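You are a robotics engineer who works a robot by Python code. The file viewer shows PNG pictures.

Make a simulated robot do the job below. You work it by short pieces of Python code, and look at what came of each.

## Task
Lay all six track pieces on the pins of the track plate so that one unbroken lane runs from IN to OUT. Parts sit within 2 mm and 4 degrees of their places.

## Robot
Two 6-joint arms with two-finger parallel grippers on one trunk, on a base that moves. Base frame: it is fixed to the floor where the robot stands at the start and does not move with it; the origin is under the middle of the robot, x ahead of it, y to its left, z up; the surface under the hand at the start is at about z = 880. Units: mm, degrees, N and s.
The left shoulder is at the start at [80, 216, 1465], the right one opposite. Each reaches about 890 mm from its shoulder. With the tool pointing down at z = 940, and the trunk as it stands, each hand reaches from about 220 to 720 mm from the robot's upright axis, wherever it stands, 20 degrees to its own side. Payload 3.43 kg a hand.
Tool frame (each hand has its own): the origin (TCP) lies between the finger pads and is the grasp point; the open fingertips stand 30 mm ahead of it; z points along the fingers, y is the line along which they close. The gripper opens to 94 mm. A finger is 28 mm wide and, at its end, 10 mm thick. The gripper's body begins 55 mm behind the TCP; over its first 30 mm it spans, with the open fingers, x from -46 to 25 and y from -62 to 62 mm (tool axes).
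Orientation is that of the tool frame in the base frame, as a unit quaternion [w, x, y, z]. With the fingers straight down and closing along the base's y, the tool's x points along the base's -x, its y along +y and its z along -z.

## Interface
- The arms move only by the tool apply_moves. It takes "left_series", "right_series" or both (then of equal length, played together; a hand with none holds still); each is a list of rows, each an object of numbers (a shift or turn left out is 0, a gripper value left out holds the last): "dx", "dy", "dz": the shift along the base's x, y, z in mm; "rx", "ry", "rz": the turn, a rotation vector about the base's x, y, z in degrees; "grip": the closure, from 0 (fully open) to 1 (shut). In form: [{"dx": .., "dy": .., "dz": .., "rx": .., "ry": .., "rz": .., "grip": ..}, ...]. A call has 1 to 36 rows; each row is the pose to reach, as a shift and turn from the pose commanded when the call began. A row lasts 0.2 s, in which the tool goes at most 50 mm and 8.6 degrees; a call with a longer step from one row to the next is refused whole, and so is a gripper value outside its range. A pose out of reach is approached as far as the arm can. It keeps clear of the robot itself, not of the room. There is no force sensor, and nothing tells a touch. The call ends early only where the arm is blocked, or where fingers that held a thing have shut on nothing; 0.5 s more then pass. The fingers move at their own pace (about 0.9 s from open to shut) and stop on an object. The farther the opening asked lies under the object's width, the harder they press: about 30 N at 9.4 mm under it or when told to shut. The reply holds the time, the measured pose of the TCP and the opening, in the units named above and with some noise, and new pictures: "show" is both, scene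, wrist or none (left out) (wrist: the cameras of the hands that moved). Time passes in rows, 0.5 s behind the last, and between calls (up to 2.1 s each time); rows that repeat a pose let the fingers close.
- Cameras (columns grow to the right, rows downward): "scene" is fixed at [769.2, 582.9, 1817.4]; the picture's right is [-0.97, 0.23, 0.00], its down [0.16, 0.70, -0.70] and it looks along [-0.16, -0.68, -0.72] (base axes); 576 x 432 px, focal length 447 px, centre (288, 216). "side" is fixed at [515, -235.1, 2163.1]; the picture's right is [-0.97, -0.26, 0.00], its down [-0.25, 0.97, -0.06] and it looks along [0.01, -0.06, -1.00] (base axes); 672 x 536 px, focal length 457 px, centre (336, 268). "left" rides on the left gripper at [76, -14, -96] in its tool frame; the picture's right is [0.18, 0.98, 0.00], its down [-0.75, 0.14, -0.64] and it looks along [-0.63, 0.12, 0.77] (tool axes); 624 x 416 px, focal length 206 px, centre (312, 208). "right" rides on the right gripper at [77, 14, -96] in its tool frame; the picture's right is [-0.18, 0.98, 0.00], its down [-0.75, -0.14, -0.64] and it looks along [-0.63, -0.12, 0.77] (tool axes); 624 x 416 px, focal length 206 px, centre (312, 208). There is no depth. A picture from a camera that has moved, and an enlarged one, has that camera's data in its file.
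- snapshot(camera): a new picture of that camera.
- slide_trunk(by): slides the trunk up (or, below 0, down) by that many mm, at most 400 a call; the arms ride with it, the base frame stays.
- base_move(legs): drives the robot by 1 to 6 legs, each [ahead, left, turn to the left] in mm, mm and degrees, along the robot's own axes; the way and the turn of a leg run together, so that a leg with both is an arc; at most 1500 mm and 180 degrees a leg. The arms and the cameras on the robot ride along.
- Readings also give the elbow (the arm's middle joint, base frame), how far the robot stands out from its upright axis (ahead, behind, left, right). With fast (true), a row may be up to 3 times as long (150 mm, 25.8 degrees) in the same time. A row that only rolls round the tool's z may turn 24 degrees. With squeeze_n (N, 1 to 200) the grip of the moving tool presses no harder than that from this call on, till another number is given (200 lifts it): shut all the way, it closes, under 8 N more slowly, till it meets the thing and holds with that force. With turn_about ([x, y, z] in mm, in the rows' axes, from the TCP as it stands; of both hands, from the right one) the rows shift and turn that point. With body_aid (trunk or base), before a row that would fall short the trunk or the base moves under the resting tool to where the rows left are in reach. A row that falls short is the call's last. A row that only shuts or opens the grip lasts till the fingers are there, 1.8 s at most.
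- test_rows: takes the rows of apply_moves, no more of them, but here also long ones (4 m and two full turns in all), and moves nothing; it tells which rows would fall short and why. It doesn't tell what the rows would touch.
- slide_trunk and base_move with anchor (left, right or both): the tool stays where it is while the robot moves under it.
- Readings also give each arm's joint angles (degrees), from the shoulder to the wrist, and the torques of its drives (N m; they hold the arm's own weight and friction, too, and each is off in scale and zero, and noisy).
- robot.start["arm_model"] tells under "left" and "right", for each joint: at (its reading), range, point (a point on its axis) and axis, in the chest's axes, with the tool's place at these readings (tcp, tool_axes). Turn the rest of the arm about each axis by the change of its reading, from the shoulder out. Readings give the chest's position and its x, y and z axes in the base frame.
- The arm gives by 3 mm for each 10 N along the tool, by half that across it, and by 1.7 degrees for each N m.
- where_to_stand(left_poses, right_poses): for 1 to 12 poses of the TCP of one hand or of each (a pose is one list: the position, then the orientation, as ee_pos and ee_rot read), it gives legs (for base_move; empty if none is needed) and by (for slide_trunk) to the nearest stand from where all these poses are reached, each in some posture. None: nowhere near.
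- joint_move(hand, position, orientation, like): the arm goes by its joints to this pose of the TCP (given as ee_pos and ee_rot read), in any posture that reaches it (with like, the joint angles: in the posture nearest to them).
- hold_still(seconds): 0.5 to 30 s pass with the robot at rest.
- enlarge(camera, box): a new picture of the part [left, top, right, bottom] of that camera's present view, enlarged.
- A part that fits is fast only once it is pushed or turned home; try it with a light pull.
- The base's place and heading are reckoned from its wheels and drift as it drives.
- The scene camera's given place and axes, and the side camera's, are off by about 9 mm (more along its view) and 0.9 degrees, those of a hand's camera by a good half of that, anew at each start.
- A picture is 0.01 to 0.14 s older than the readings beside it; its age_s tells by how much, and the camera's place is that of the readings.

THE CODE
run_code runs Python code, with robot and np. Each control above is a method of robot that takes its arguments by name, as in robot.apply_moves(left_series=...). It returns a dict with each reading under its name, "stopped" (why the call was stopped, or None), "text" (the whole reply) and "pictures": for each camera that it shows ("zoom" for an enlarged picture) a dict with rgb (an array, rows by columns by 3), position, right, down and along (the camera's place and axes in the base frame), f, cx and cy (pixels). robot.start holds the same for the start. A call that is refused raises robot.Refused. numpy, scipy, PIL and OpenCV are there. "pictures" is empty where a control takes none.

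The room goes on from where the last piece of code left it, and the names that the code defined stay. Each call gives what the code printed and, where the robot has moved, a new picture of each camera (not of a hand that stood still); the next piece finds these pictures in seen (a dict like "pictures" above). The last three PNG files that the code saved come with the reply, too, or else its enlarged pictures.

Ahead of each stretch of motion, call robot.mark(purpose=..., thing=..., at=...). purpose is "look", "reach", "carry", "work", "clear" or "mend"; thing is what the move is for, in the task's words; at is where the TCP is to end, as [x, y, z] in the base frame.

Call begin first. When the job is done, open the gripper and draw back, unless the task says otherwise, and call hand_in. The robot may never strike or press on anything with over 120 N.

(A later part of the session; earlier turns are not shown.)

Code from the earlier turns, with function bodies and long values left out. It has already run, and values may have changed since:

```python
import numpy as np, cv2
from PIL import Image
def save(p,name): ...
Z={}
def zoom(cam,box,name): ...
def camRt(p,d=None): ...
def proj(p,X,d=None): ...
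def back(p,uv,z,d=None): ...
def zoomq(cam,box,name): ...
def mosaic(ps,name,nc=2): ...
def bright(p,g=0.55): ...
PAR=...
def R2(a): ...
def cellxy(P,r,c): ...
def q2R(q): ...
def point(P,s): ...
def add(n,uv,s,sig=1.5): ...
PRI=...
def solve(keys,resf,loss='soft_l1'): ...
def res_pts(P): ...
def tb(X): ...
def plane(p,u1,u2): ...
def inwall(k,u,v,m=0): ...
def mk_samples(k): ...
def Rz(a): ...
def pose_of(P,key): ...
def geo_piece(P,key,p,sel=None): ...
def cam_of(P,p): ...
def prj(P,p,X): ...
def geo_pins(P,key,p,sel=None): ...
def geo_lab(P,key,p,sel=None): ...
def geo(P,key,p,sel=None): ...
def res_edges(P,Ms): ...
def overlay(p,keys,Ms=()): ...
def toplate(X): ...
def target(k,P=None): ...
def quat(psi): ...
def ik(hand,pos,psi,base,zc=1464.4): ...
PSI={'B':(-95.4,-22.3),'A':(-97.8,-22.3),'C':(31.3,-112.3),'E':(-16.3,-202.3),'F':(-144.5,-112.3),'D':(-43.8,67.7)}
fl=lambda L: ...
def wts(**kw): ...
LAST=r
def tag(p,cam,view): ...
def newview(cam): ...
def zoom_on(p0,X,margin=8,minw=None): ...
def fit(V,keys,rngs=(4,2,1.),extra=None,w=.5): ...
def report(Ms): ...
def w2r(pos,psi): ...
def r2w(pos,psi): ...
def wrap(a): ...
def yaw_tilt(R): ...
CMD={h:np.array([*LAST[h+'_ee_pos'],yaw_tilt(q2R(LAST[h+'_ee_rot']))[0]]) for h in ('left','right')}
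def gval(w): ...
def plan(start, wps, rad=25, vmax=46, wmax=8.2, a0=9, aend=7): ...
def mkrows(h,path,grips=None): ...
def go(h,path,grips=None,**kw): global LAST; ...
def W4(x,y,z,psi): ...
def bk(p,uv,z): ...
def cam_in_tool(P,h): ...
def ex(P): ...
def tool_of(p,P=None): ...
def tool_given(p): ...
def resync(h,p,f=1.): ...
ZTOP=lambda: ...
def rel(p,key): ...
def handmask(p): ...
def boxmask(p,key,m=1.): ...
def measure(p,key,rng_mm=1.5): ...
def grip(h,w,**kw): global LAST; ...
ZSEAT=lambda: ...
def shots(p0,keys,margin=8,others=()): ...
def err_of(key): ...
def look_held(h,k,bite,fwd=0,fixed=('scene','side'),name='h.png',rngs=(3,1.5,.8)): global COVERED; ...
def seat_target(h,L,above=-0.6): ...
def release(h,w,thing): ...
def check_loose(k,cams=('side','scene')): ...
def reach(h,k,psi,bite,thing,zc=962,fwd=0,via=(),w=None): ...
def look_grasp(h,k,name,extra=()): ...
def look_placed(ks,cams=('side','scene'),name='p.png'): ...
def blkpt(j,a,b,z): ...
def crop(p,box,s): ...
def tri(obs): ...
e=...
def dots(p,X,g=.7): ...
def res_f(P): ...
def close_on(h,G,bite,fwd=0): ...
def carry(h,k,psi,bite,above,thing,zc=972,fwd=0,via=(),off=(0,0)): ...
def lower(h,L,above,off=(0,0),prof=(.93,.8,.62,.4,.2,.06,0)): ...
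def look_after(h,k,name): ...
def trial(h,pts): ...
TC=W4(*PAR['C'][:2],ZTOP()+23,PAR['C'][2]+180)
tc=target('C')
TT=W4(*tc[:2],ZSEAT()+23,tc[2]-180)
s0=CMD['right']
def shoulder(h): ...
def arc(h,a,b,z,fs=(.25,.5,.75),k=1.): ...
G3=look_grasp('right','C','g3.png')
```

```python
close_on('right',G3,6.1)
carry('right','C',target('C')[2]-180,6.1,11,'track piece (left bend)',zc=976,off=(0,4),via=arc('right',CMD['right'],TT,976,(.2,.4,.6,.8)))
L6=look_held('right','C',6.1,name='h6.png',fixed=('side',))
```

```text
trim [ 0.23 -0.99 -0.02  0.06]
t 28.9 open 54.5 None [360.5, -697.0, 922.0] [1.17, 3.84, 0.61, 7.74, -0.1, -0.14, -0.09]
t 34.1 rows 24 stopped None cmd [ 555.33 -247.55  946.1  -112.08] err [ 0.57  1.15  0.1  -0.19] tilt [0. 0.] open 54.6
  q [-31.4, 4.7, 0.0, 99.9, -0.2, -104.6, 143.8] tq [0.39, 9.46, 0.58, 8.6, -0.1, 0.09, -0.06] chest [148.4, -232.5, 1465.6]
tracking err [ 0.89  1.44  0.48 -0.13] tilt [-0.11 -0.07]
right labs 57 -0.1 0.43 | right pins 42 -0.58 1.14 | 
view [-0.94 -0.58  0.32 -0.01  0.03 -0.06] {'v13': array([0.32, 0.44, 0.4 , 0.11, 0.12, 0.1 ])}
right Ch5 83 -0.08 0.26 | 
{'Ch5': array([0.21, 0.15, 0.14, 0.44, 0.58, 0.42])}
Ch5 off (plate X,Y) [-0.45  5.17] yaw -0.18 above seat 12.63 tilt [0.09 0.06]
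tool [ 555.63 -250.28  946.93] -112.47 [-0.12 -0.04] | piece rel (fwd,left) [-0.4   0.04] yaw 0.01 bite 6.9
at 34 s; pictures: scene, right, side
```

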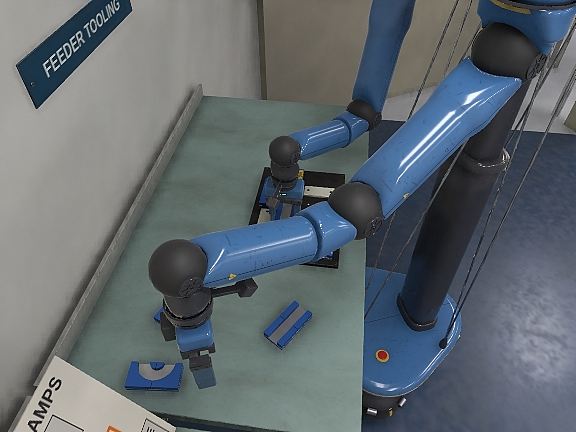

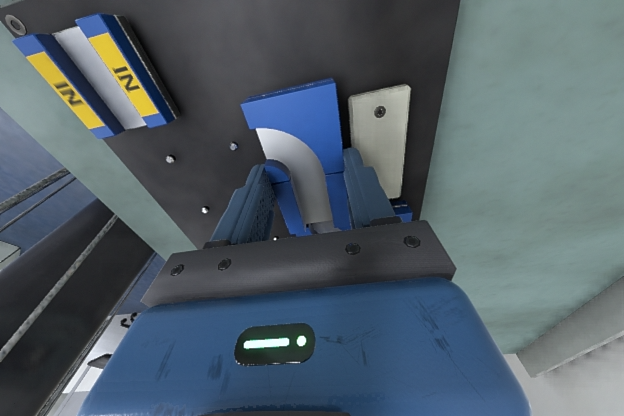

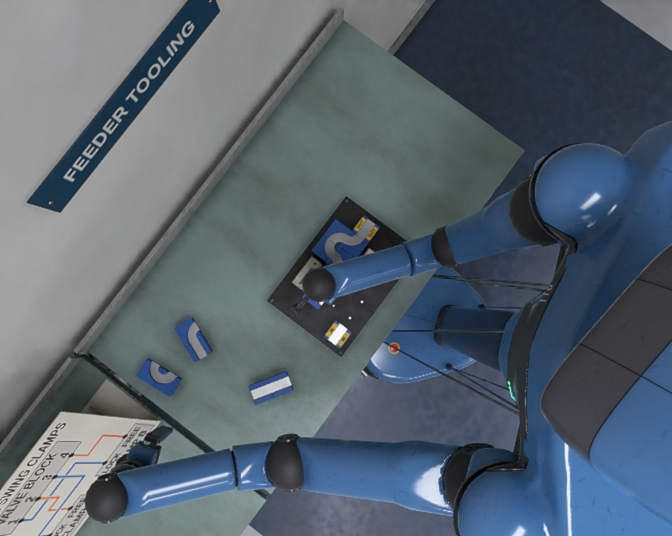

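View /workdir/runs/start0/h6.png

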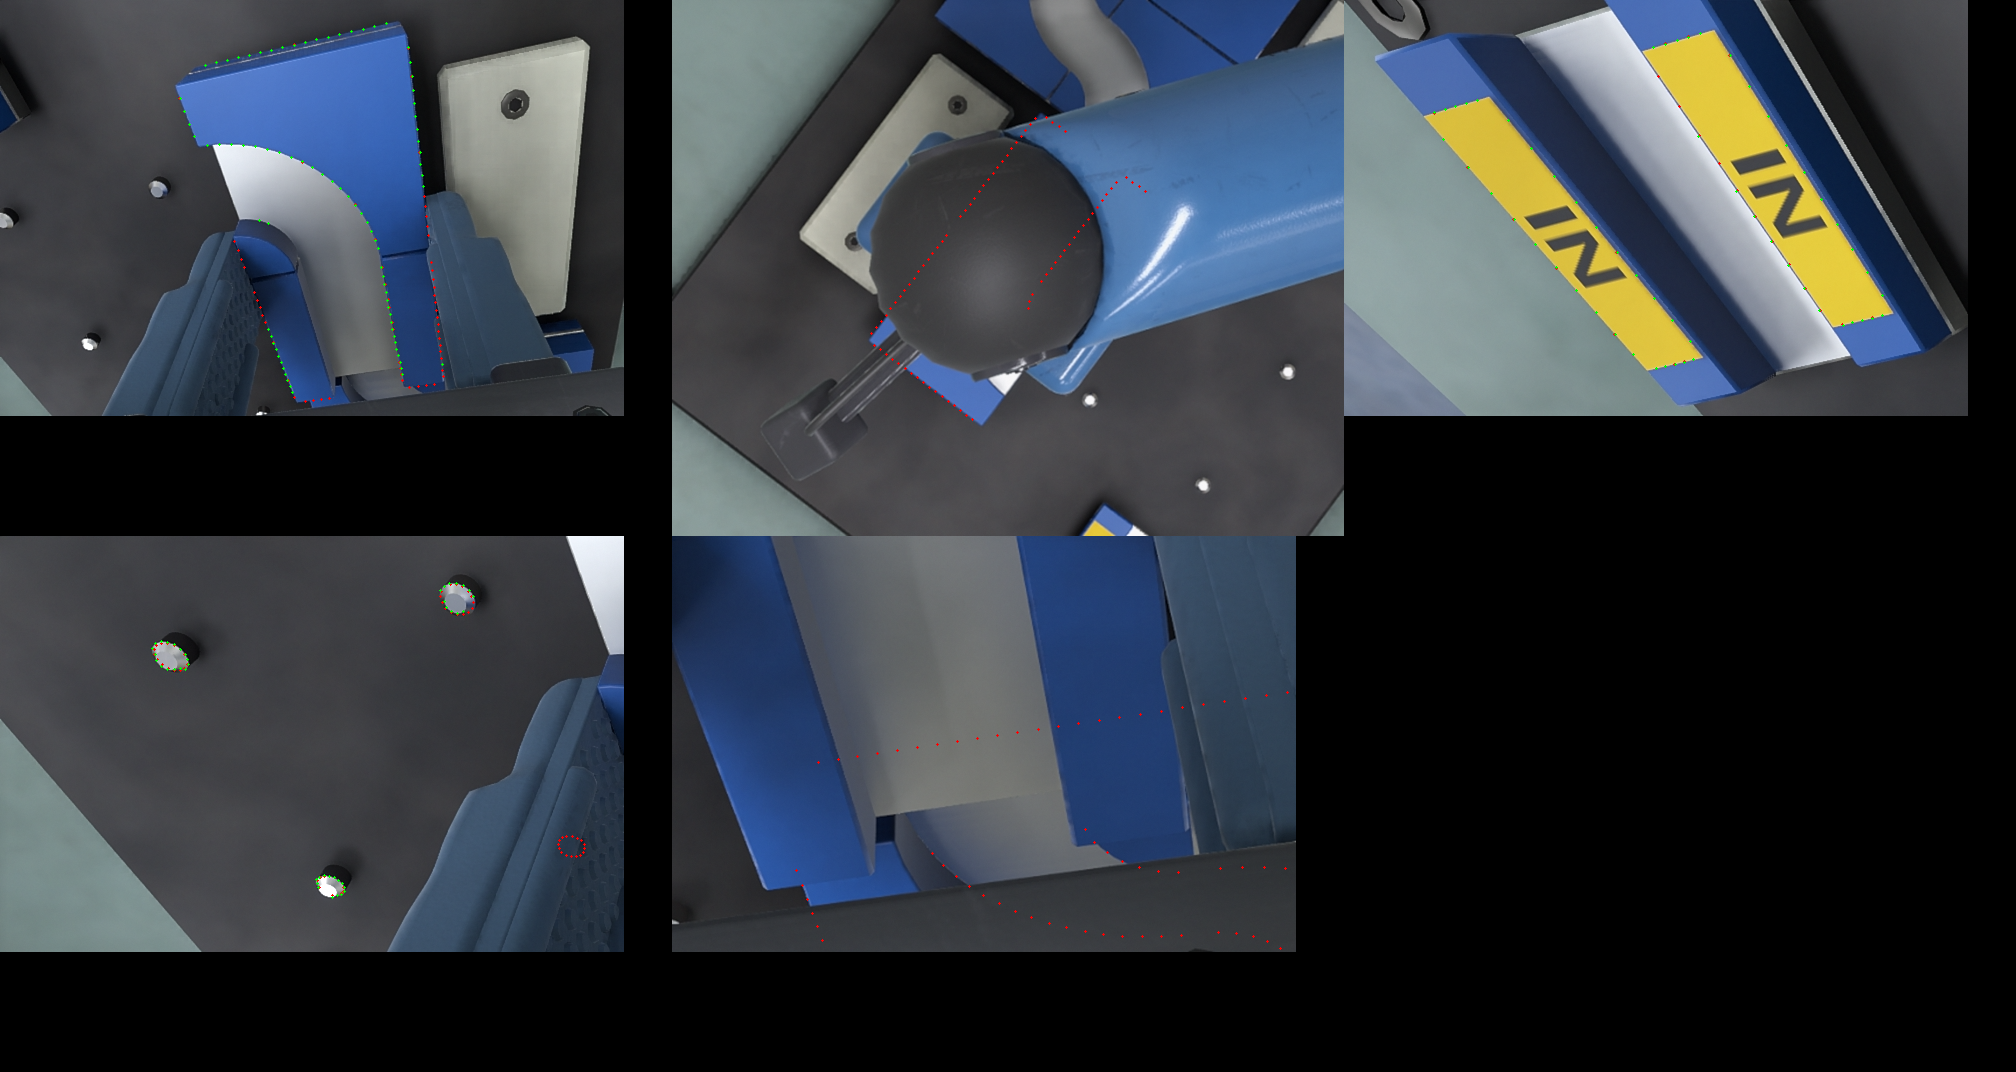

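```python
lower('right',L6,-0.9,(0.2,0.2),prof=(.85,.68,.45,.22,.07,0))
L7=look_held('right','C',6.9,name='h7.png',fixed=('side',))
```

```text
move [ -1.26  -4.85 -13.53   0.18]
t 35.5 rows 6 stopped None cmd [ 554.07 -252.4   932.57 -111.9 ] err [ 0.53 -0.4   1.73  0.14] tilt [-0.19 -0.13] open 54.6
  q [-30.9, 3.9, 0.0, 98.6, -0.2, -102.5, 142.7] tq [0.87, 8.68, 0.64, 8.01, 0.02, 0.27, -0.13] chest [148.1, -232.5, 1465.6]
tracking err [-0.33  1.47  2.36  0.2 ] tilt [-0.08 -0.1 ]
right labs 55 -0.19 0.37 | right pins 43 -0.53 1.12 | 
view [ 0.46 -0.45 -0.1  -0.01 -0.03 -0.06] {'v14': array([0.29, 0.42, 0.4 , 0.11, 0.12, 0.11])}
right Ch6 84 -0.08 0.25 | 
{'Ch6': array([0.2 , 0.14, 0.14, 0.43, 0.58, 0.41])}
Ch6 off (plate X,Y) [0.48 0.47] yaw 0.35 above seat 0.66 tilt [-0.07  0.07]
tool [ 554.62 -254.97  934.83] -111.97 [-0.09 -0.12] | piece rel (fwd,left) [-0.42  0.13] yaw 0.04 bite 7.03
at 36 s; pictures: scene, right, side
```

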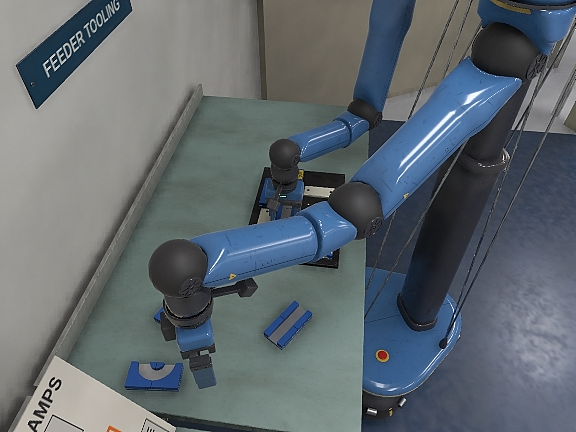

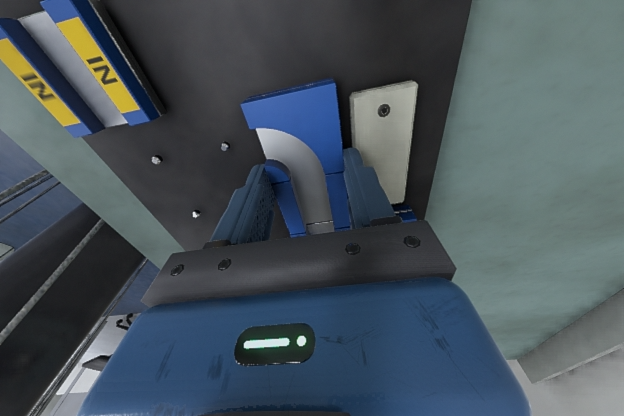

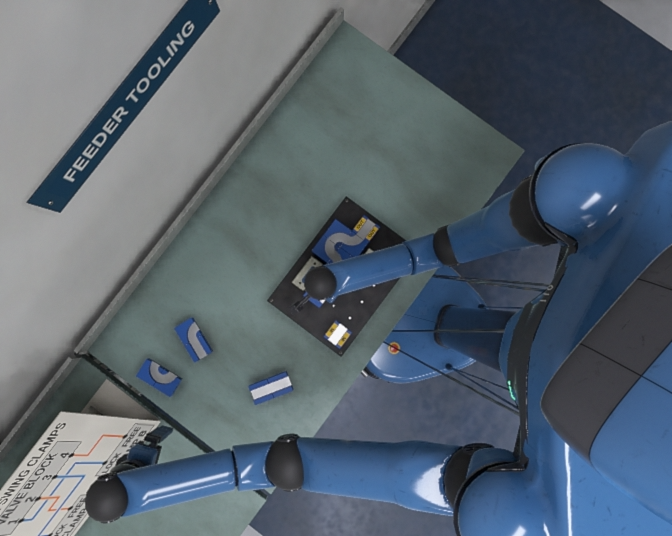

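```python
cur=np.array([147.5,-232.2,-0.2])
def equiv(p,b):
    q=R2(-b[2])@(np.array(p[:2])-b[:2]); return np.array([*(cur[:2]+R2(cur[2])@q),p[2],p[3]-b[2]+cur[2]])
CMD['left']=np.array([*LAST['left_ee_pos'],yaw_tilt(q2R(LAST['left_ee_rot']))[0]]); print(CMD['left'],LAST['robot x, y, heading'],LAST['chest axes'])
for X0,Y0,hd in [(205,25,-26),(195,35,-27)]:
    b=np.array([*(R2(-22.28)@[X0,Y0]),hd]); pts=[]
    for k in 'EFD':
        a=equiv([*PAR[k][:2],921,PSI[k][0]],b); t=equiv([*target(k)[:2],932,PSI[k][1]],b)
        if pts: pts+=arc('left',pts[-1],a,970,(.5,),0)
        pts+=[a+[0,0,45,0],a,a+[0,0,52,0],*arc('left',a,t,975,(.25,.5,.75),0),t+[0,0,45,0],t,t+[0,0,40,0]]
        print(k,ik('left',[*PAR[k][:2],921],PSI[k][0],b),ik('left',[*target(k)[:2],976],PSI[k][1],b))
    print(b,len(pts),trial('left',pts))
```

```text
[ 805.9   207.8  1143.6     0.23] [151.6, -232.2, 0.3] [[1.0, 0.0036, -0.0001], [-0.0036, 1.0, 0.0], [0.0001, 0.0, 1.0]]
E [564.55 658.2   26.04  38.45  44.13 -82.58 -16.34] [ 412.76  500.69  -52.88   10.1    98.61 -108.71 -123.42]
F [ 263.06  428.62   15.06  -14.68  115.19 -100.51 -133.56] [ 328.09  433.54  -48.89   -2.91  114.12 -111.21  -37.41]
D [515.21 616.4   12.22  26.91  63.98 -90.89 -30.02] [ 364.78  461.93  -41.89    2.75  107.8  -110.54  135.59]
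[199.17 -54.59 -26.  ] 29 left hand would fall short: row 6, 7, 8, 9, 10, 17, 18, 19, 20, 26, 27, 28, 29 (row 6: the arm would meet the other arm; short by 39.0 mm and 12.0 degrees; no clear posture reaches the last pose from here; it does with the base -141.0 mm ahead and -141.0 to the left; with body_aid the robot looks for a place from which the rows are in reach)
E [567.34 660.6   26.01  39.28  42.62 -81.89 -15.31] [ 423.22  509.34  -51.79   11.72   96.45 -108.17 -123.51]
F [ 267.81  431.55   14.04  -13.91  114.55 -100.64 -131.54] [ 338.57  441.53  -47.9    -1.29  112.37 -111.08  -37.4 ]
D [520.34 620.7   12.2   27.95  62.29 -90.24 -29.  ] [ 375.18  470.19  -41.09    4.34  105.9  -110.24  135.79]
[193.71 -41.54 -27.  ] 29 left hand would fall short: row 6, 7, 8, 9, 10, 17, 18, 19, 20, 26, 27, 28, 29 (row 6: the arm would meet the other arm; short by 41.0 mm and 13.0 degrees; no clear posture reaches the last pose from here; it does with the base -141.0 mm ahead and -141.0 to the left; with body_aid the robot looks for a place from which the rows are in reach)
at 36 s; pictures: scene, side
```

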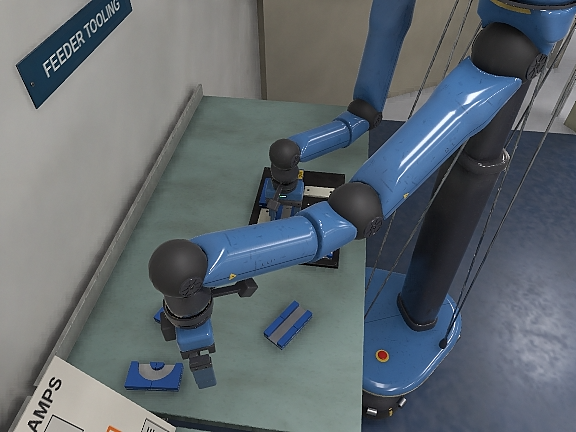

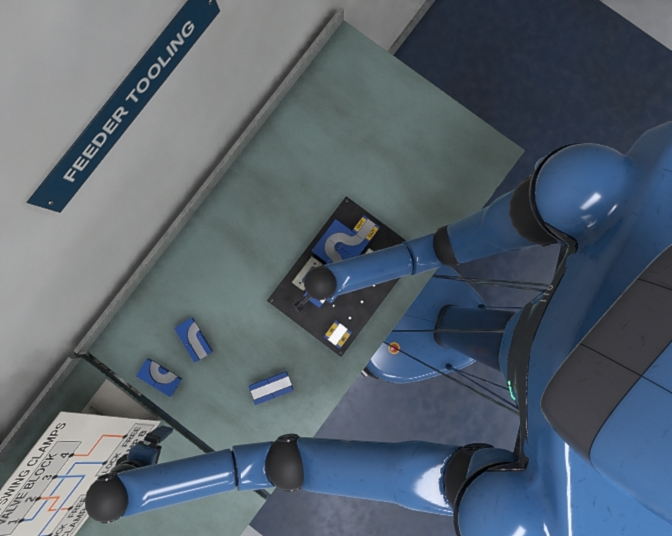

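```python
s0=CMD['right'].copy(); P_=np.array([518,-607,985,s0[3]])
robot.mark(purpose='clear',thing='track piece (left bend)',at=[518,-607,985])
grip('right',66)
path=plan(s0,[[*s0[:2],980,s0[3]],P_],rad=35,a0=9,aend=12); n=len(path)
go('right',path,[None]*4+[0.]*(n-4))
VB3=look_placed(['B','A','C'],cams=('side',),name='p3.png')
def route(b):
    pts=[]
    for k in 'EFD':
        a=equiv([*PAR[k][:2],921,PSI[k][0]],b); t=equiv([*target(k)[:2],932,PSI[k][1]],b)
        if pts: pts+=arc('left',pts[-1],a,970,(.33,.66),1)
        pts+=[a+[0,0,45,0],a,a+[0,0,52,0],*arc('left',a,t,975,(.25,.5,.75),1 if k=='F' else 0),t+[0,0,45,0],t,t+[0,0,40,0]]
    return trial('left',pts)
for X0,Y0,hd in [(205,25,-26),(195,35,-27),(180,55,-28)]:
    b=np.array([*(R2(-22.28)@[X0,Y0]),hd]); print(b,ik('left',[*PAR['E'][:2],921],0,b)[:3],ik('left',[*PAR['F'][:2],921],0,b)[:3],route(b))
```

```text
t 36.3 open 65.5 None [553.7, -252.4, 932.9] [0.39, 8.52, 0.5, 8.2, -0.11, -0.02, -0.09]
t 39.2 rows 12 stopped None cmd [ 518.  -607.   985.  -111.9] err [-0.1   0.7  -0.8   0.14] tilt [0.22 0.29] open 93.6
  q [29.2, -2.2, 0.0, 114.8, 0.1, -112.8, 82.8] tq [0.09, 6.62, 0.26, 7.7, -0.14, -0.01, -0.1] chest [148.2, -232.4, 1465.6]
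side Bp 33 -0.01 0.47 | side Ap 61 -0.01 0.17 | side Cp 46 0.01 0.12 | 
Bp off (plate X,Y) [ 0.29 -0.42] yaw 0.12 above seat -0.03 tilt [-0.23  0.04]
   sd [0.3  0.29 0.37 1.95 0.75 0.98]
Ap off (plate X,Y) [ 0.05 -0.35] yaw 0.72 above seat 0.04 tilt [-0.06  0.01]
   sd [0.29 0.38 0.25 1.79 0.91 0.89]
Cp off (plate X,Y) [0.07 0.13] yaw 0.48 above seat 0.00 tilt [-0.    0.01]
   sd [0.34 0.32 0.19 1.96 0.98 0.99]
[199.17 -54.59 -26.  ] [564.55 658.2   26.04] [263.06 428.62  15.06] every row is in reach
[193.71 -41.54 -27.  ] [567.34 660.6   26.01] [267.81 431.55  14.04] every row is in reach
[187.41 -17.35 -28.  ] [571.7  664.35  24.89] [276.79 437.18  10.93] every row is in reach
at 39 s; pictures: scene, right, side
```

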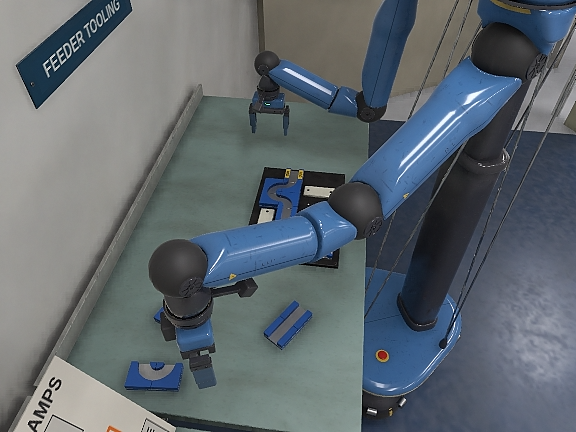

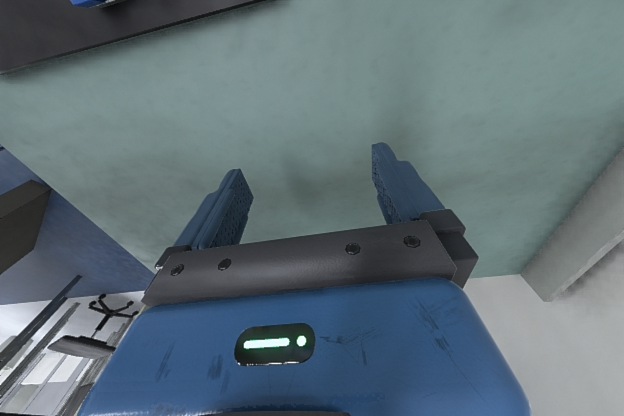

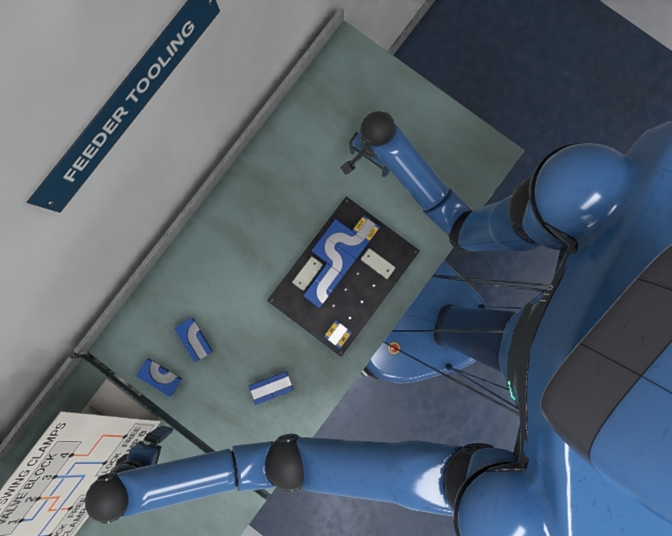

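```python
b=np.array([*(R2(-22.28)@[197,33]),-27.]); cw=np.array([147.8,-234.5,-0.4]); th=b[2]-cw[2]
leg=R2(-th/2)@R2(-cw[2])@(b[:2]-cw[:2])/np.sinc(th/360); print(leg,th)
mn=1e9
for f in np.linspace(0,1,11):
    o=cw[:2]+R2(cw[2]+f*th/2)@leg*f*np.sinc(f*th/360); Rb=R2(cw[2]+f*th)
    pts=np.array([(o+Rb@[659+a,437+c])@R2(-22.28) for a in(-20,20) for c in(47,66)])
    d=np.hypot(np.maximum(878-pts[:,0],0),np.maximum(544-pts[:,1],0)).min(); mn=min(mn,d)
print('clearance',mn); assert mn>50
e=b[:2]+R2(b[2])@[659,437]
robot.mark(purpose='reach',thing='track piece (U-turn)',at=[float(e[0]),float(e[1]),1144.])
LAST=robot.base_move(legs=[[float(leg[0]),float(leg[1]),float(th)]]); print(LAST['text'])
```

```text
[  0.59 197.84] -26.6
clearance 41.39618304275296
Traceback (most recent call last):
  File "code43", line 8, in <module>
    print('clearance',mn); assert mn>50
                                  ^^^^^
AssertionError
at 39 s; pictures: none, as the robot has not moved
```

```python
b=np.array([*(R2(-22.28)@[203,18]),-27.]); th=b[2]-cw[2]
leg=R2(-th/2)@R2(-cw[2])@(b[:2]-cw[:2])/np.sinc(th/360); print(leg,th)
mn=1e9
for f in np.linspace(0,1,21):
    o=cw[:2]+R2(cw[2]+f*th/2)@leg*f*np.sinc(f*th/360); Rb=R2(cw[2]+f*th)
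    pts=np.array([(o+Rb@[659+a,437+c])@R2(-22.28) for a in(-20,20) for c in(47,66)])
    mn=min(mn,np.hypot(np.maximum(878-pts[:,0],0),np.maximum(544-pts[:,1],0)).min())
rt=route(b); print('clearance',mn,rt,ik('left',[*PAR['E'][:2],921],0,b)[:3],ik('left',[*PAR['F'][:2],921],0,b)[:3]); assert mn>50 and 'every row' in rt
e=b[:2]+R2(b[2])@[659,437]
robot.mark(purpose='reach',thing='track piece (U-turn)',at=[float(e[0]),float(e[1]),1144.])
LAST=robot.base_move(legs=[[float(leg[0]),float(leg[1]),float(th)]]); print(b,e); print(LAST['text'])
```

```text
[  4.32 181.97] -26.6
clearance 48.39692011897543 every row is in reach [566.37 659.77  27.91] [263.29 428.76  17.98]
Traceback (most recent call last):
  File "code44", line 8, in <module>
    rt=route(b); print('clearance',mn,rt,ik('left',[*PAR['E'][:2],921],0,b)[:3],ik('left',[*PAR['F'][:2],921],0,b)[:3]); assert mn>50 and 'every row' in rt
                                                                                                                                ^^^^^^^^^^^^^^^^^^^^^^^^^^^
AssertionError
at 39 s; pictures: scene, side
```

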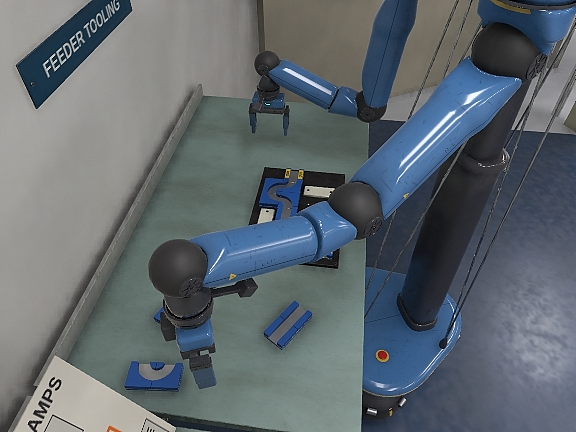

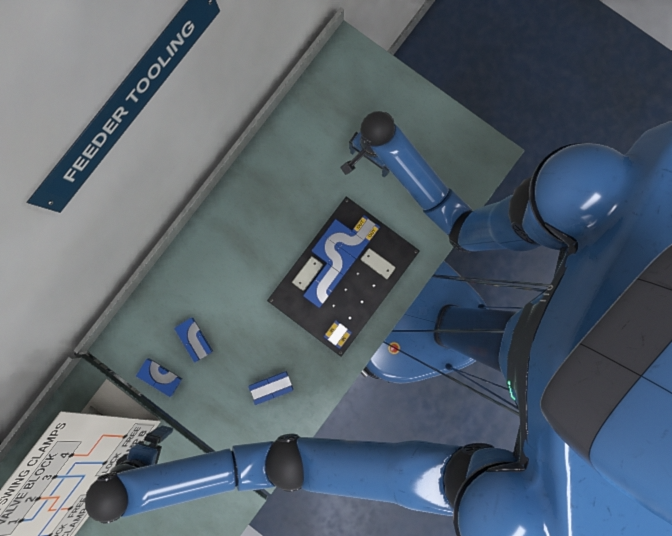

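```python
e=b[:2]+R2(b[2])@[659,437]
robot.mark(purpose='reach',thing='track piece (U-turn)',at=[float(e[0]),float(e[1]),1144.])
LAST=robot.base_move(legs=[[float(leg[0]),float(leg[1]),float(th)]]); print(b,e); print(LAST['text'])
```

```text
[194.67 -60.31 -27.  ] [980.24  29.88]
time_s: 41.1
left_ee_pos: [975.0, 42.9, 1144.8]
left_ee_rot: [0.0, 0.226, 0.974, 0.0]
left_gripper_width: 93.9
left_joint angles: [20.9, 52.3, 0.0, 58.0, 0.0, -110.4, -20.9]
left_joint torques: [-0.82, 22.08, 0.47, 5.45, -0.28, 0.28, 0.33]
left_elbow: [666.3, 73.8, 1274.0]
right_ee_pos: [357.0, -560.2, 983.6]
right_ee_rot: [-0.003, 0.933, 0.359, 0.0]
right_gripper_width: 93.6
right_joint angles: [29.1, -2.2, 0.0, 114.8, 0.0, -112.8, 82.8]
right_joint torques: [0.67, 7.14, 0.79, 7.88, 0.04, -0.08, -0.13]
right_elbow: [180.3, -305.1, 1101.2]
trunk travel left (down, up): [-797.0, 43.0]
robot x, y, heading: [192.9, -60.7, -26.0]
stands out: [709.0, 410.0, 497.0, 430.0]
chest position: [190.6, -61.7, 1465.2]
chest axes: [[0.8983, -0.4393, -0.0001], [0.4393, 0.8983, 0.002], [-0.0008, -0.0018, 1.0]]
at 41 s; pictures: scene, right, left, side
```

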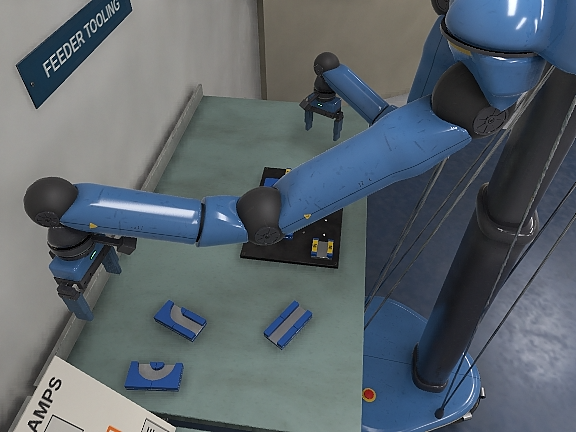

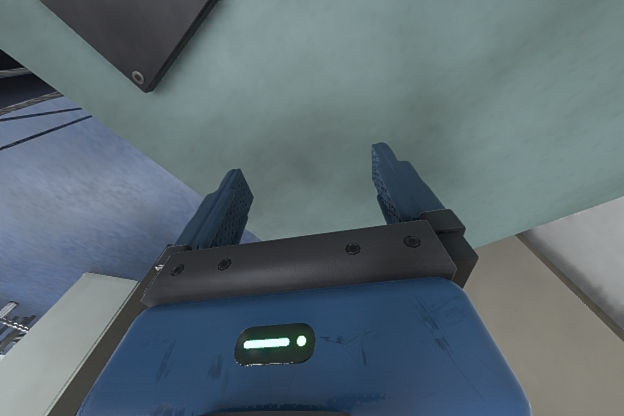

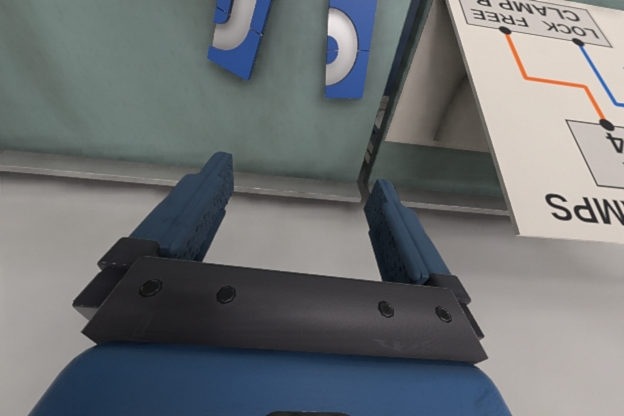

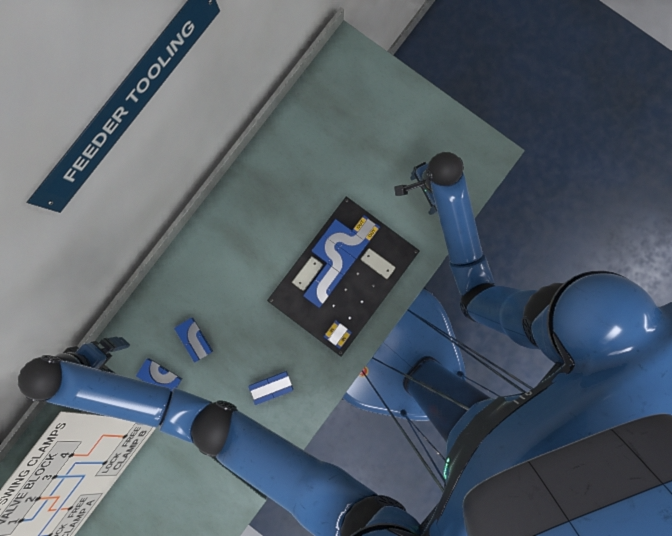

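```python
ODO='odo2'; PAR[ODO]=PAR['odo1'].copy(); PRI[ODO]=(np.zeros(3),[10,10,1])
pl=newview('left'); pr=newview('right'); s1=newview('scene')
print(pl['position'],pl['along'],tool_given(pl)[1],yaw_tilt(tool_given(pl)[0]))
scr,e=tri([(Z['r_corner'],(91,108)),(Z['c_plate'],(460,72))]); print(toplate(scr),e)
def ex(P):
    o=[(pl,(363,99),point(P,('pc','E',(-1,-1),1))),(pl,(325,97),point(P,('pc','E',(-1,1),1))),(pl,(248,81),point(P,('pc','D',(1,1),1))),(pl,(207,57),point(P,('pc','D',(1,-1),1))),(pr,(138,78),scr)]
    return np.concatenate([(prj(P,p,X)[0]-uv) for p,uv,X in o])
print(ex(PAR)); sd,s=solve([ODO],ex); print(PAR[ODO],ex(PAR))
V8=shots(pl,['D','E'],12)
M,sd=fit(V8,[ODO,pl['view'],pr['view']],(3,1.5,1),extra=lambda P:ex(P)[-2:]); report(M); print(PAR[ODO],sd,PAR[pl['view']])
Rt,tt=tool_of(pl); F=np.array([tt+Rt@[sx*13.9,sy*(47+o),30.1] for sx in (1,-1) for sy in (1,-1) for o in (1,)])
fl1=zoom_on(s1,F,6); Image.fromarray(dots(crop(fl1,(0,0,576,432),2),F)).save('fl.png'); print(prj(PAR,fl1,F)*2)
```

```text
[ 900.8   63.5 1240.4] [ 0.62 -0.17 -0.77] [ 975.55   42.96 1144.46] (np.float64(-26.156442058831814), array([ 0.19, -0.15]))
[[-121.24 -176.06  894.21]] [0.27 0.27]
[-2.27  0.16 -1.5   1.57 -2.27  0.01 -2.09  1.06 -3.54  1.8 ]
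[-1.93 -2.51 -0.67] [-0.26 -1.35  0.35  0.4  -0.59 -0.53 -0.43  0.82 -0.17 -0.36]
left D 48 0.09 0.36 | left E 65 0.07 0.36 | 
[-1.97 -2.6  -0.58] {'odo2': array([0.72, 0.7 , 0.08]), 'v15': array([0.47, 0.47, 0.22, 0.09, 0.09, 0.08]), 'v16': array([0.47, 0.47, 0.49, 0.1 , 0.1 , 0.1 ])} [-0.06 -0.14  0.57 -0.06  0.02  0.03]
[[500.11 749.71]
 [858.4  152.07]
 [300.72 708.66]
 [672.41 117.03]]
at 41 s; pictures: fl.png
```

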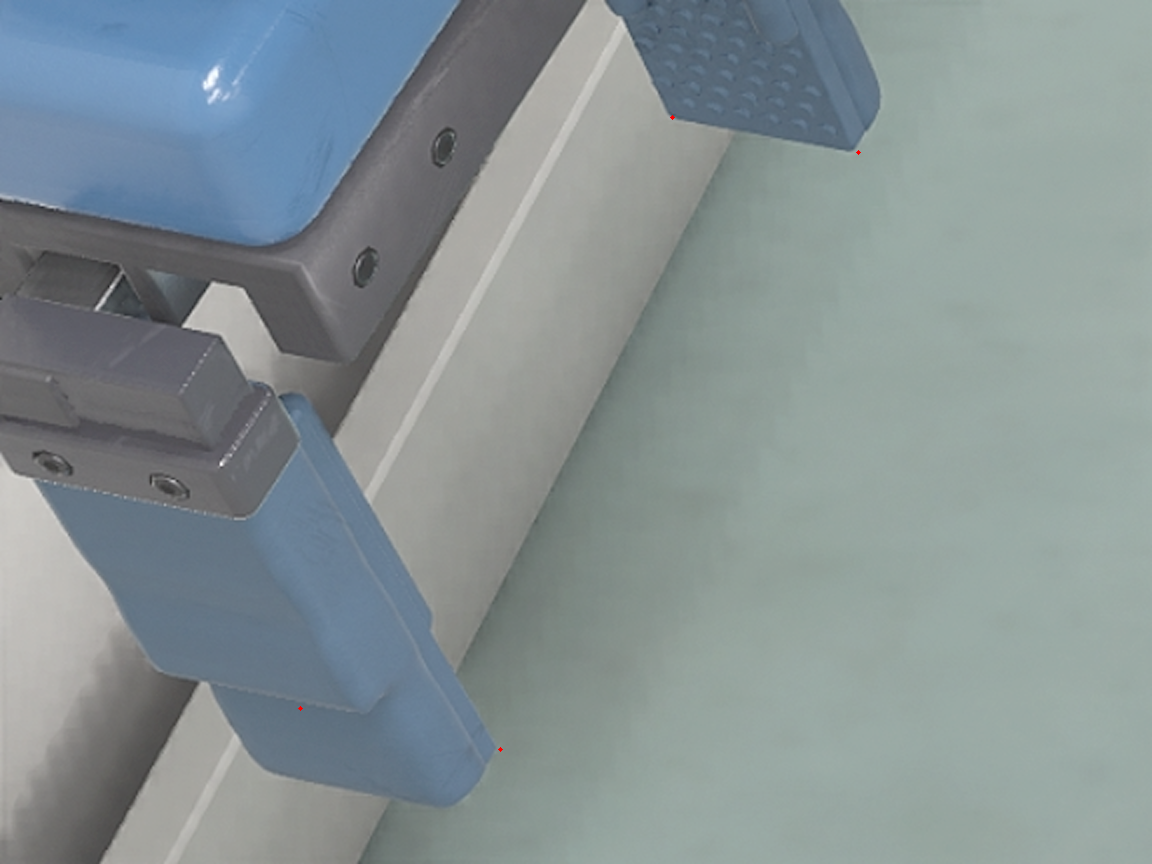

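```python
CMD['left']=np.array([976.6,45.5,1144.6,-26.15])
check_loose('E',('scene',))
T=W4(*PAR['E'][:2],ZTOP()+30-7.,PAR['E'][2]-180)
robot.mark(purpose='reach',thing='track piece (U-turn)',at=[float(x) for x in T[:3]])
path=plan(CMD['left'],[T+[0,0,45,0],T],rad=30,a0=12,aend=5); n=len(path)
go('left',path,[None]*2+[gval(74)]*(n-2))
G4=look_grasp('left','E','g4.png',extra=['D'])
```

```text
scene Echk 123 -0.1 0.19 | 
E moved by [-0.08 -0.02  0.04]
t 44.2 rows 10 stopped None cmd [927.63 111.57 921.78 -15.73] err [-0.23 -1.47 -0.88 -0.01] tilt [ 0.23 -0.03] open 74.1
  q [26.9, 39.7, 0.0, 41.7, -0.2, -81.4, -16.6] tq [-1.57, 19.53, 0.76, 5.05, -0.29, 0.22, 0.38] chest [192.5, -58.7, 1465.0]
tracking err [-1.09 -1.84  0.34 -0.05] tilt [0.32 0.05]
left E 121 -0.12 0.31 | left D 85 -0.06 0.31 | 
[ 1.39  0.89 -0.78 -0.05  0.02 -0.02] {'v17': array([0.25, 0.22, 0.18, 0.07, 0.1 , 0.06])}
tool [930.02 103.58 921.32] -16.38 [0.27 0.07] | piece rel (fwd,left) [-0.54  0.95] yaw 0.07 bite 7.47
at 44 s; pictures: scene, left, side, g4.png
```

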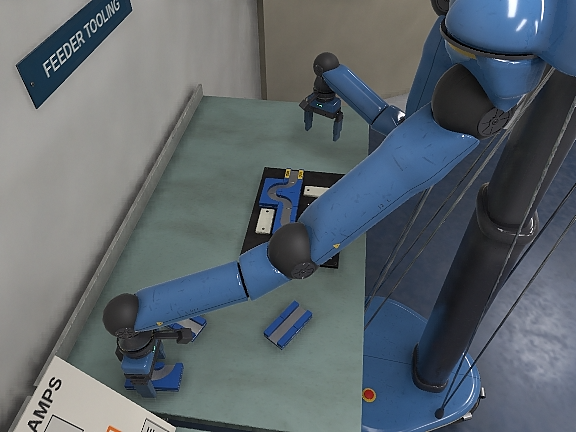

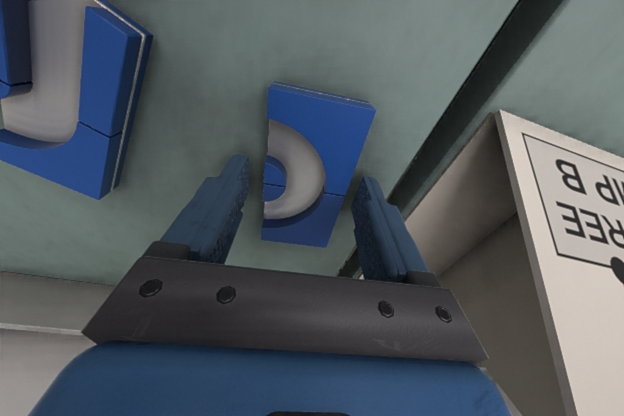

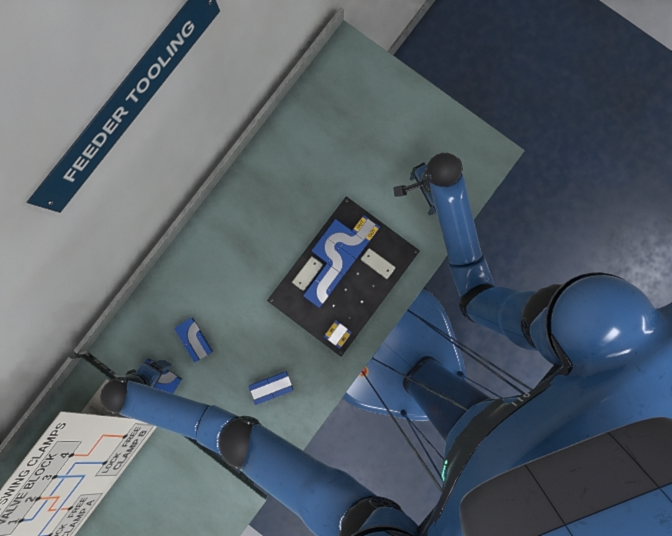

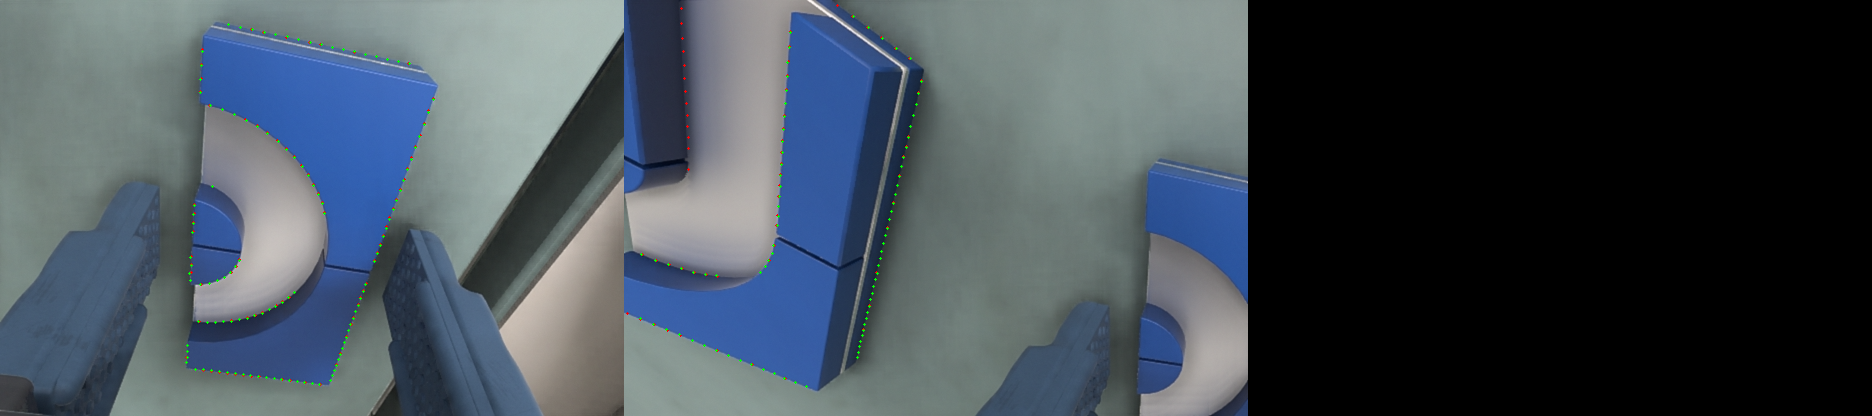

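```python
def mkrows(h,path,grips=None):
    rows=[]
    for i,p in enumerate(path):
        d=p-CMD[h]; row=dict(dx=round(float(d[0]),2),dy=round(float(d[1]),2),dz=round(float(d[2]),2),rz=round(float(d[3]),3))
        if grips is not None and grips[i] is not None: row['grip']=round(float(grips[i]),4)
        rows.append(row)
    return rows
PAR[ODO][:2]+=[.8,.5]; PAR[G4['p0']['view']][:2]-=[.8,.5]; CMD['left']+=[-.5,-1.4,-.4,0]
close_on('left',G4,7.4)
carry('left','E',target('E')[2]-180,7.5,12,'track piece (U-turn)',zc=974,off=(-5,0))
L9=look_held('left','E',7.5,name='h9.png',fixed=('side',),rngs=(5,3,1.5,.8))
```

```text
trim [-0.24  1.06  0.07  0.07]
t 45.0 open 54.7 None [926.3, 110.4, 921.3] [-1.58, 19.81, 0.61, 5.46, -0.31, 0.31, 0.38]
t 51.2 rows 29 stopped None cmd [ 441.32 -297.31  945.7  -201.7 ] err [-0.02 -1.59  0.9   0.25] tilt [-0.04 -0.23] open 54.7
  q [-52.4, 8.3, 0.0, 95.3, -0.3, -103.6, -123.2] tq [-0.94, 12.18, 0.6, 6.01, -0.26, 0.27, 0.32] chest [192.4, -59.0, 1465.0]
tracking err [-1.09  0.03  0.76  0.18] tilt [-0.04 -0.27]
left labs 47 0.07 0.24 | left labs 44 0.02 0.24 | left pins 34 -0.16 1.16 | left Bp 9 0.55 0.54 | left Ap 32 0.45 0.7 | left Cp 25 -0.16 0.4 | 
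view [ 0.59 -0.36 -0.5   0.05 -0.03 -0.06] {'v18': array([0.26, 0.21, 0.1 , 0.04, 0.11, 0.02])}
left Eh7 78 -0.04 0.19 | 
{'Eh7': array([0.2 , 0.12, 0.12, 0.27, 0.41, 0.22])}
Eh7 off (plate X,Y) [-5.53 -0.15] yaw 0.16 above seat 12.92 tilt [ 0.12 -0.28]
tool [ 439.75 -298.99  945.93] 157.84 [ 0.01 -0.3 ] | piece rel (fwd,left) [ 0.19 -0.16] yaw 0.04 bite 8.19
at 51 s; pictures: scene, left, side
```

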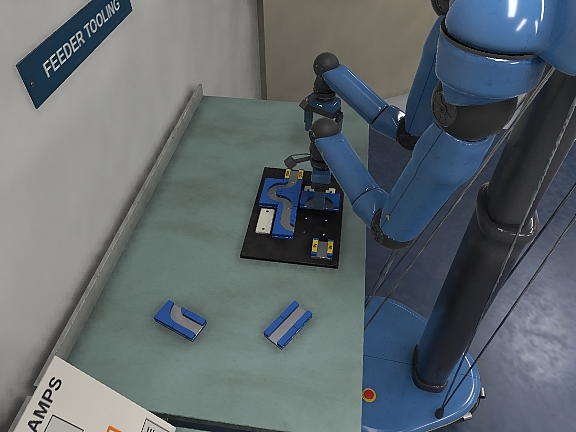

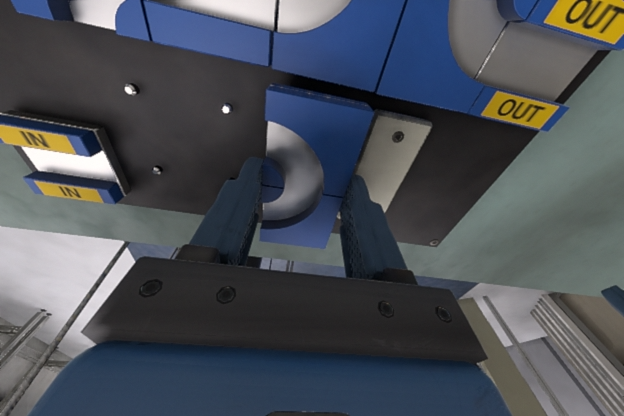

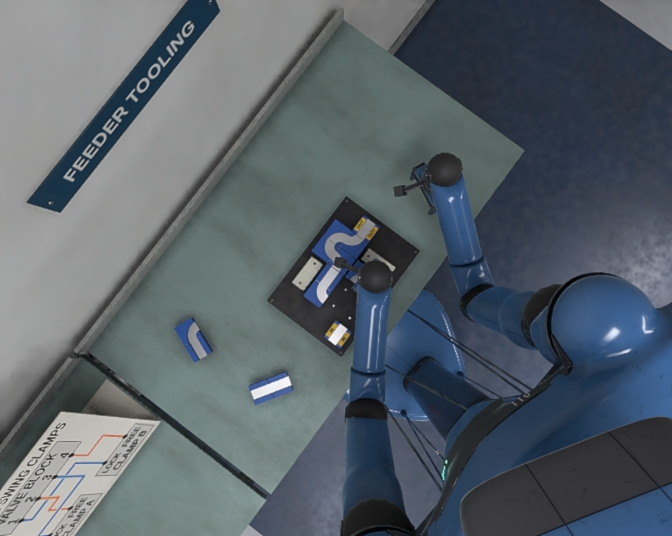

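View /workdir/runs/start0/h9.png

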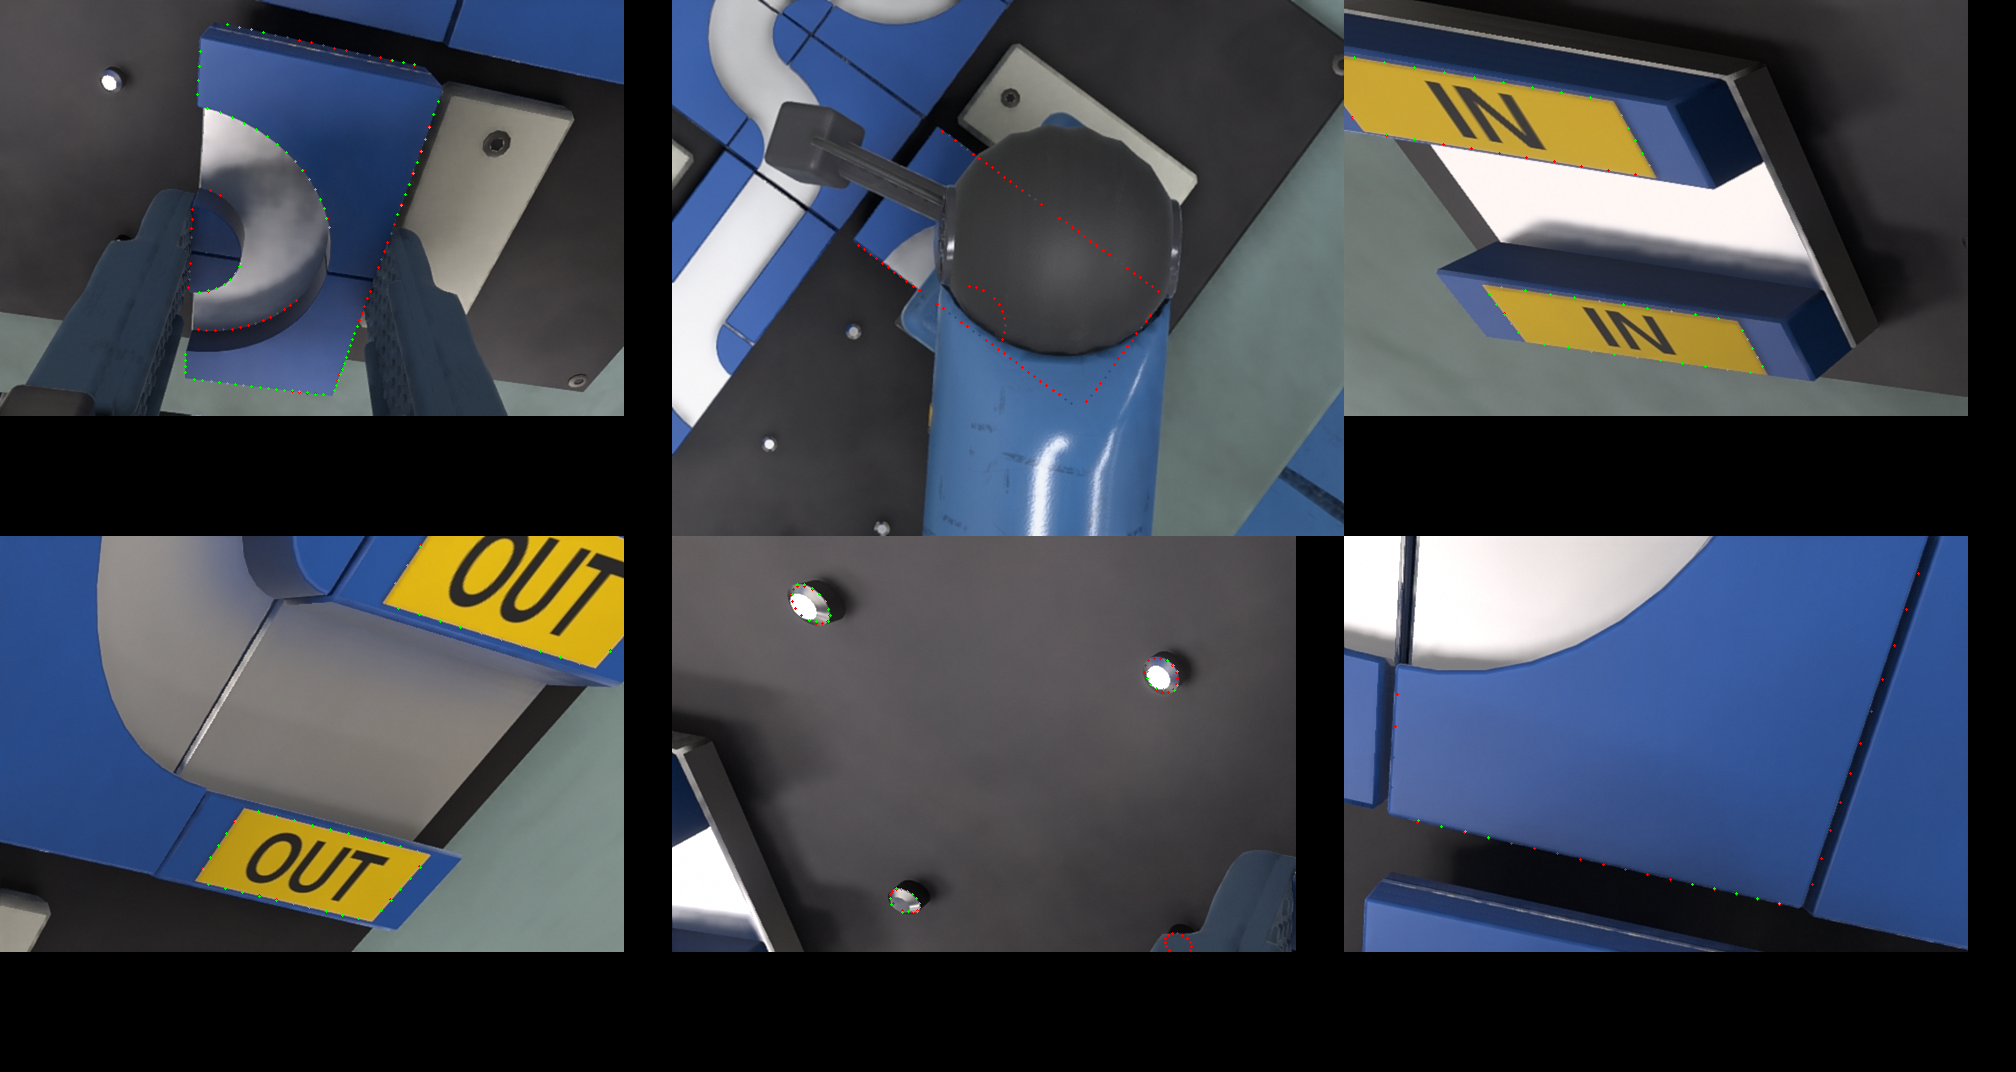

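```python
lower('left',L9,-0.2,(0,-0.2),prof=(.85,.68,.45,.22,.07,0))
L10=look_held('left','E',8.2,name='h10.png',fixed=('scene',))
```

```text
move [  5.11  -2.08 -13.12  -0.16]
t 52.6 rows 6 stopped None cmd [ 446.43 -299.4   932.59 -201.86] err [-0.23 -0.4   0.11  0.41] tilt [ 0.05 -0.36] open 54.7
  q [-51.7, 8.6, 0.0, 92.7, -0.3, -101.3, -123.8] tq [-1.34, 12.36, 0.57, 5.82, -0.27, 0.35, 0.34] chest [192.4, -59.1, 1465.0]
tracking err [ 1.09  0.27 -0.42  0.27] tilt [ 0.01 -0.2 ]
left labs 45 0.04 0.38 | left labs 46 0.01 0.25 | left pins 41 -0.45 1.29 | left Ap 33 0.56 0.68 | left Cp 25 0.08 0.34 | 
view [-1.21 -0.3   1.09  0.06 -0.02  0.03] {'v19': array([0.22, 0.19, 0.1 , 0.04, 0.1 , 0.02])}
left Eh8 72 0.04 0.18 | 
{'Eh8': array([0.3 , 0.12, 0.13, 0.35, 0.41, 0.23])}
Eh8 off (plate X,Y) [0.21 0.14] yaw 0.15 above seat 0.36 tilt [ 0.15 -0.22]
tool [ 445.18 -300.92  933.24] 157.87 [ 0.07 -0.22] | piece rel (fwd,left) [ 0.22 -0.18] yaw 0.01 bite 8.32
at 53 s; pictures: scene, left, side, h10.png
```

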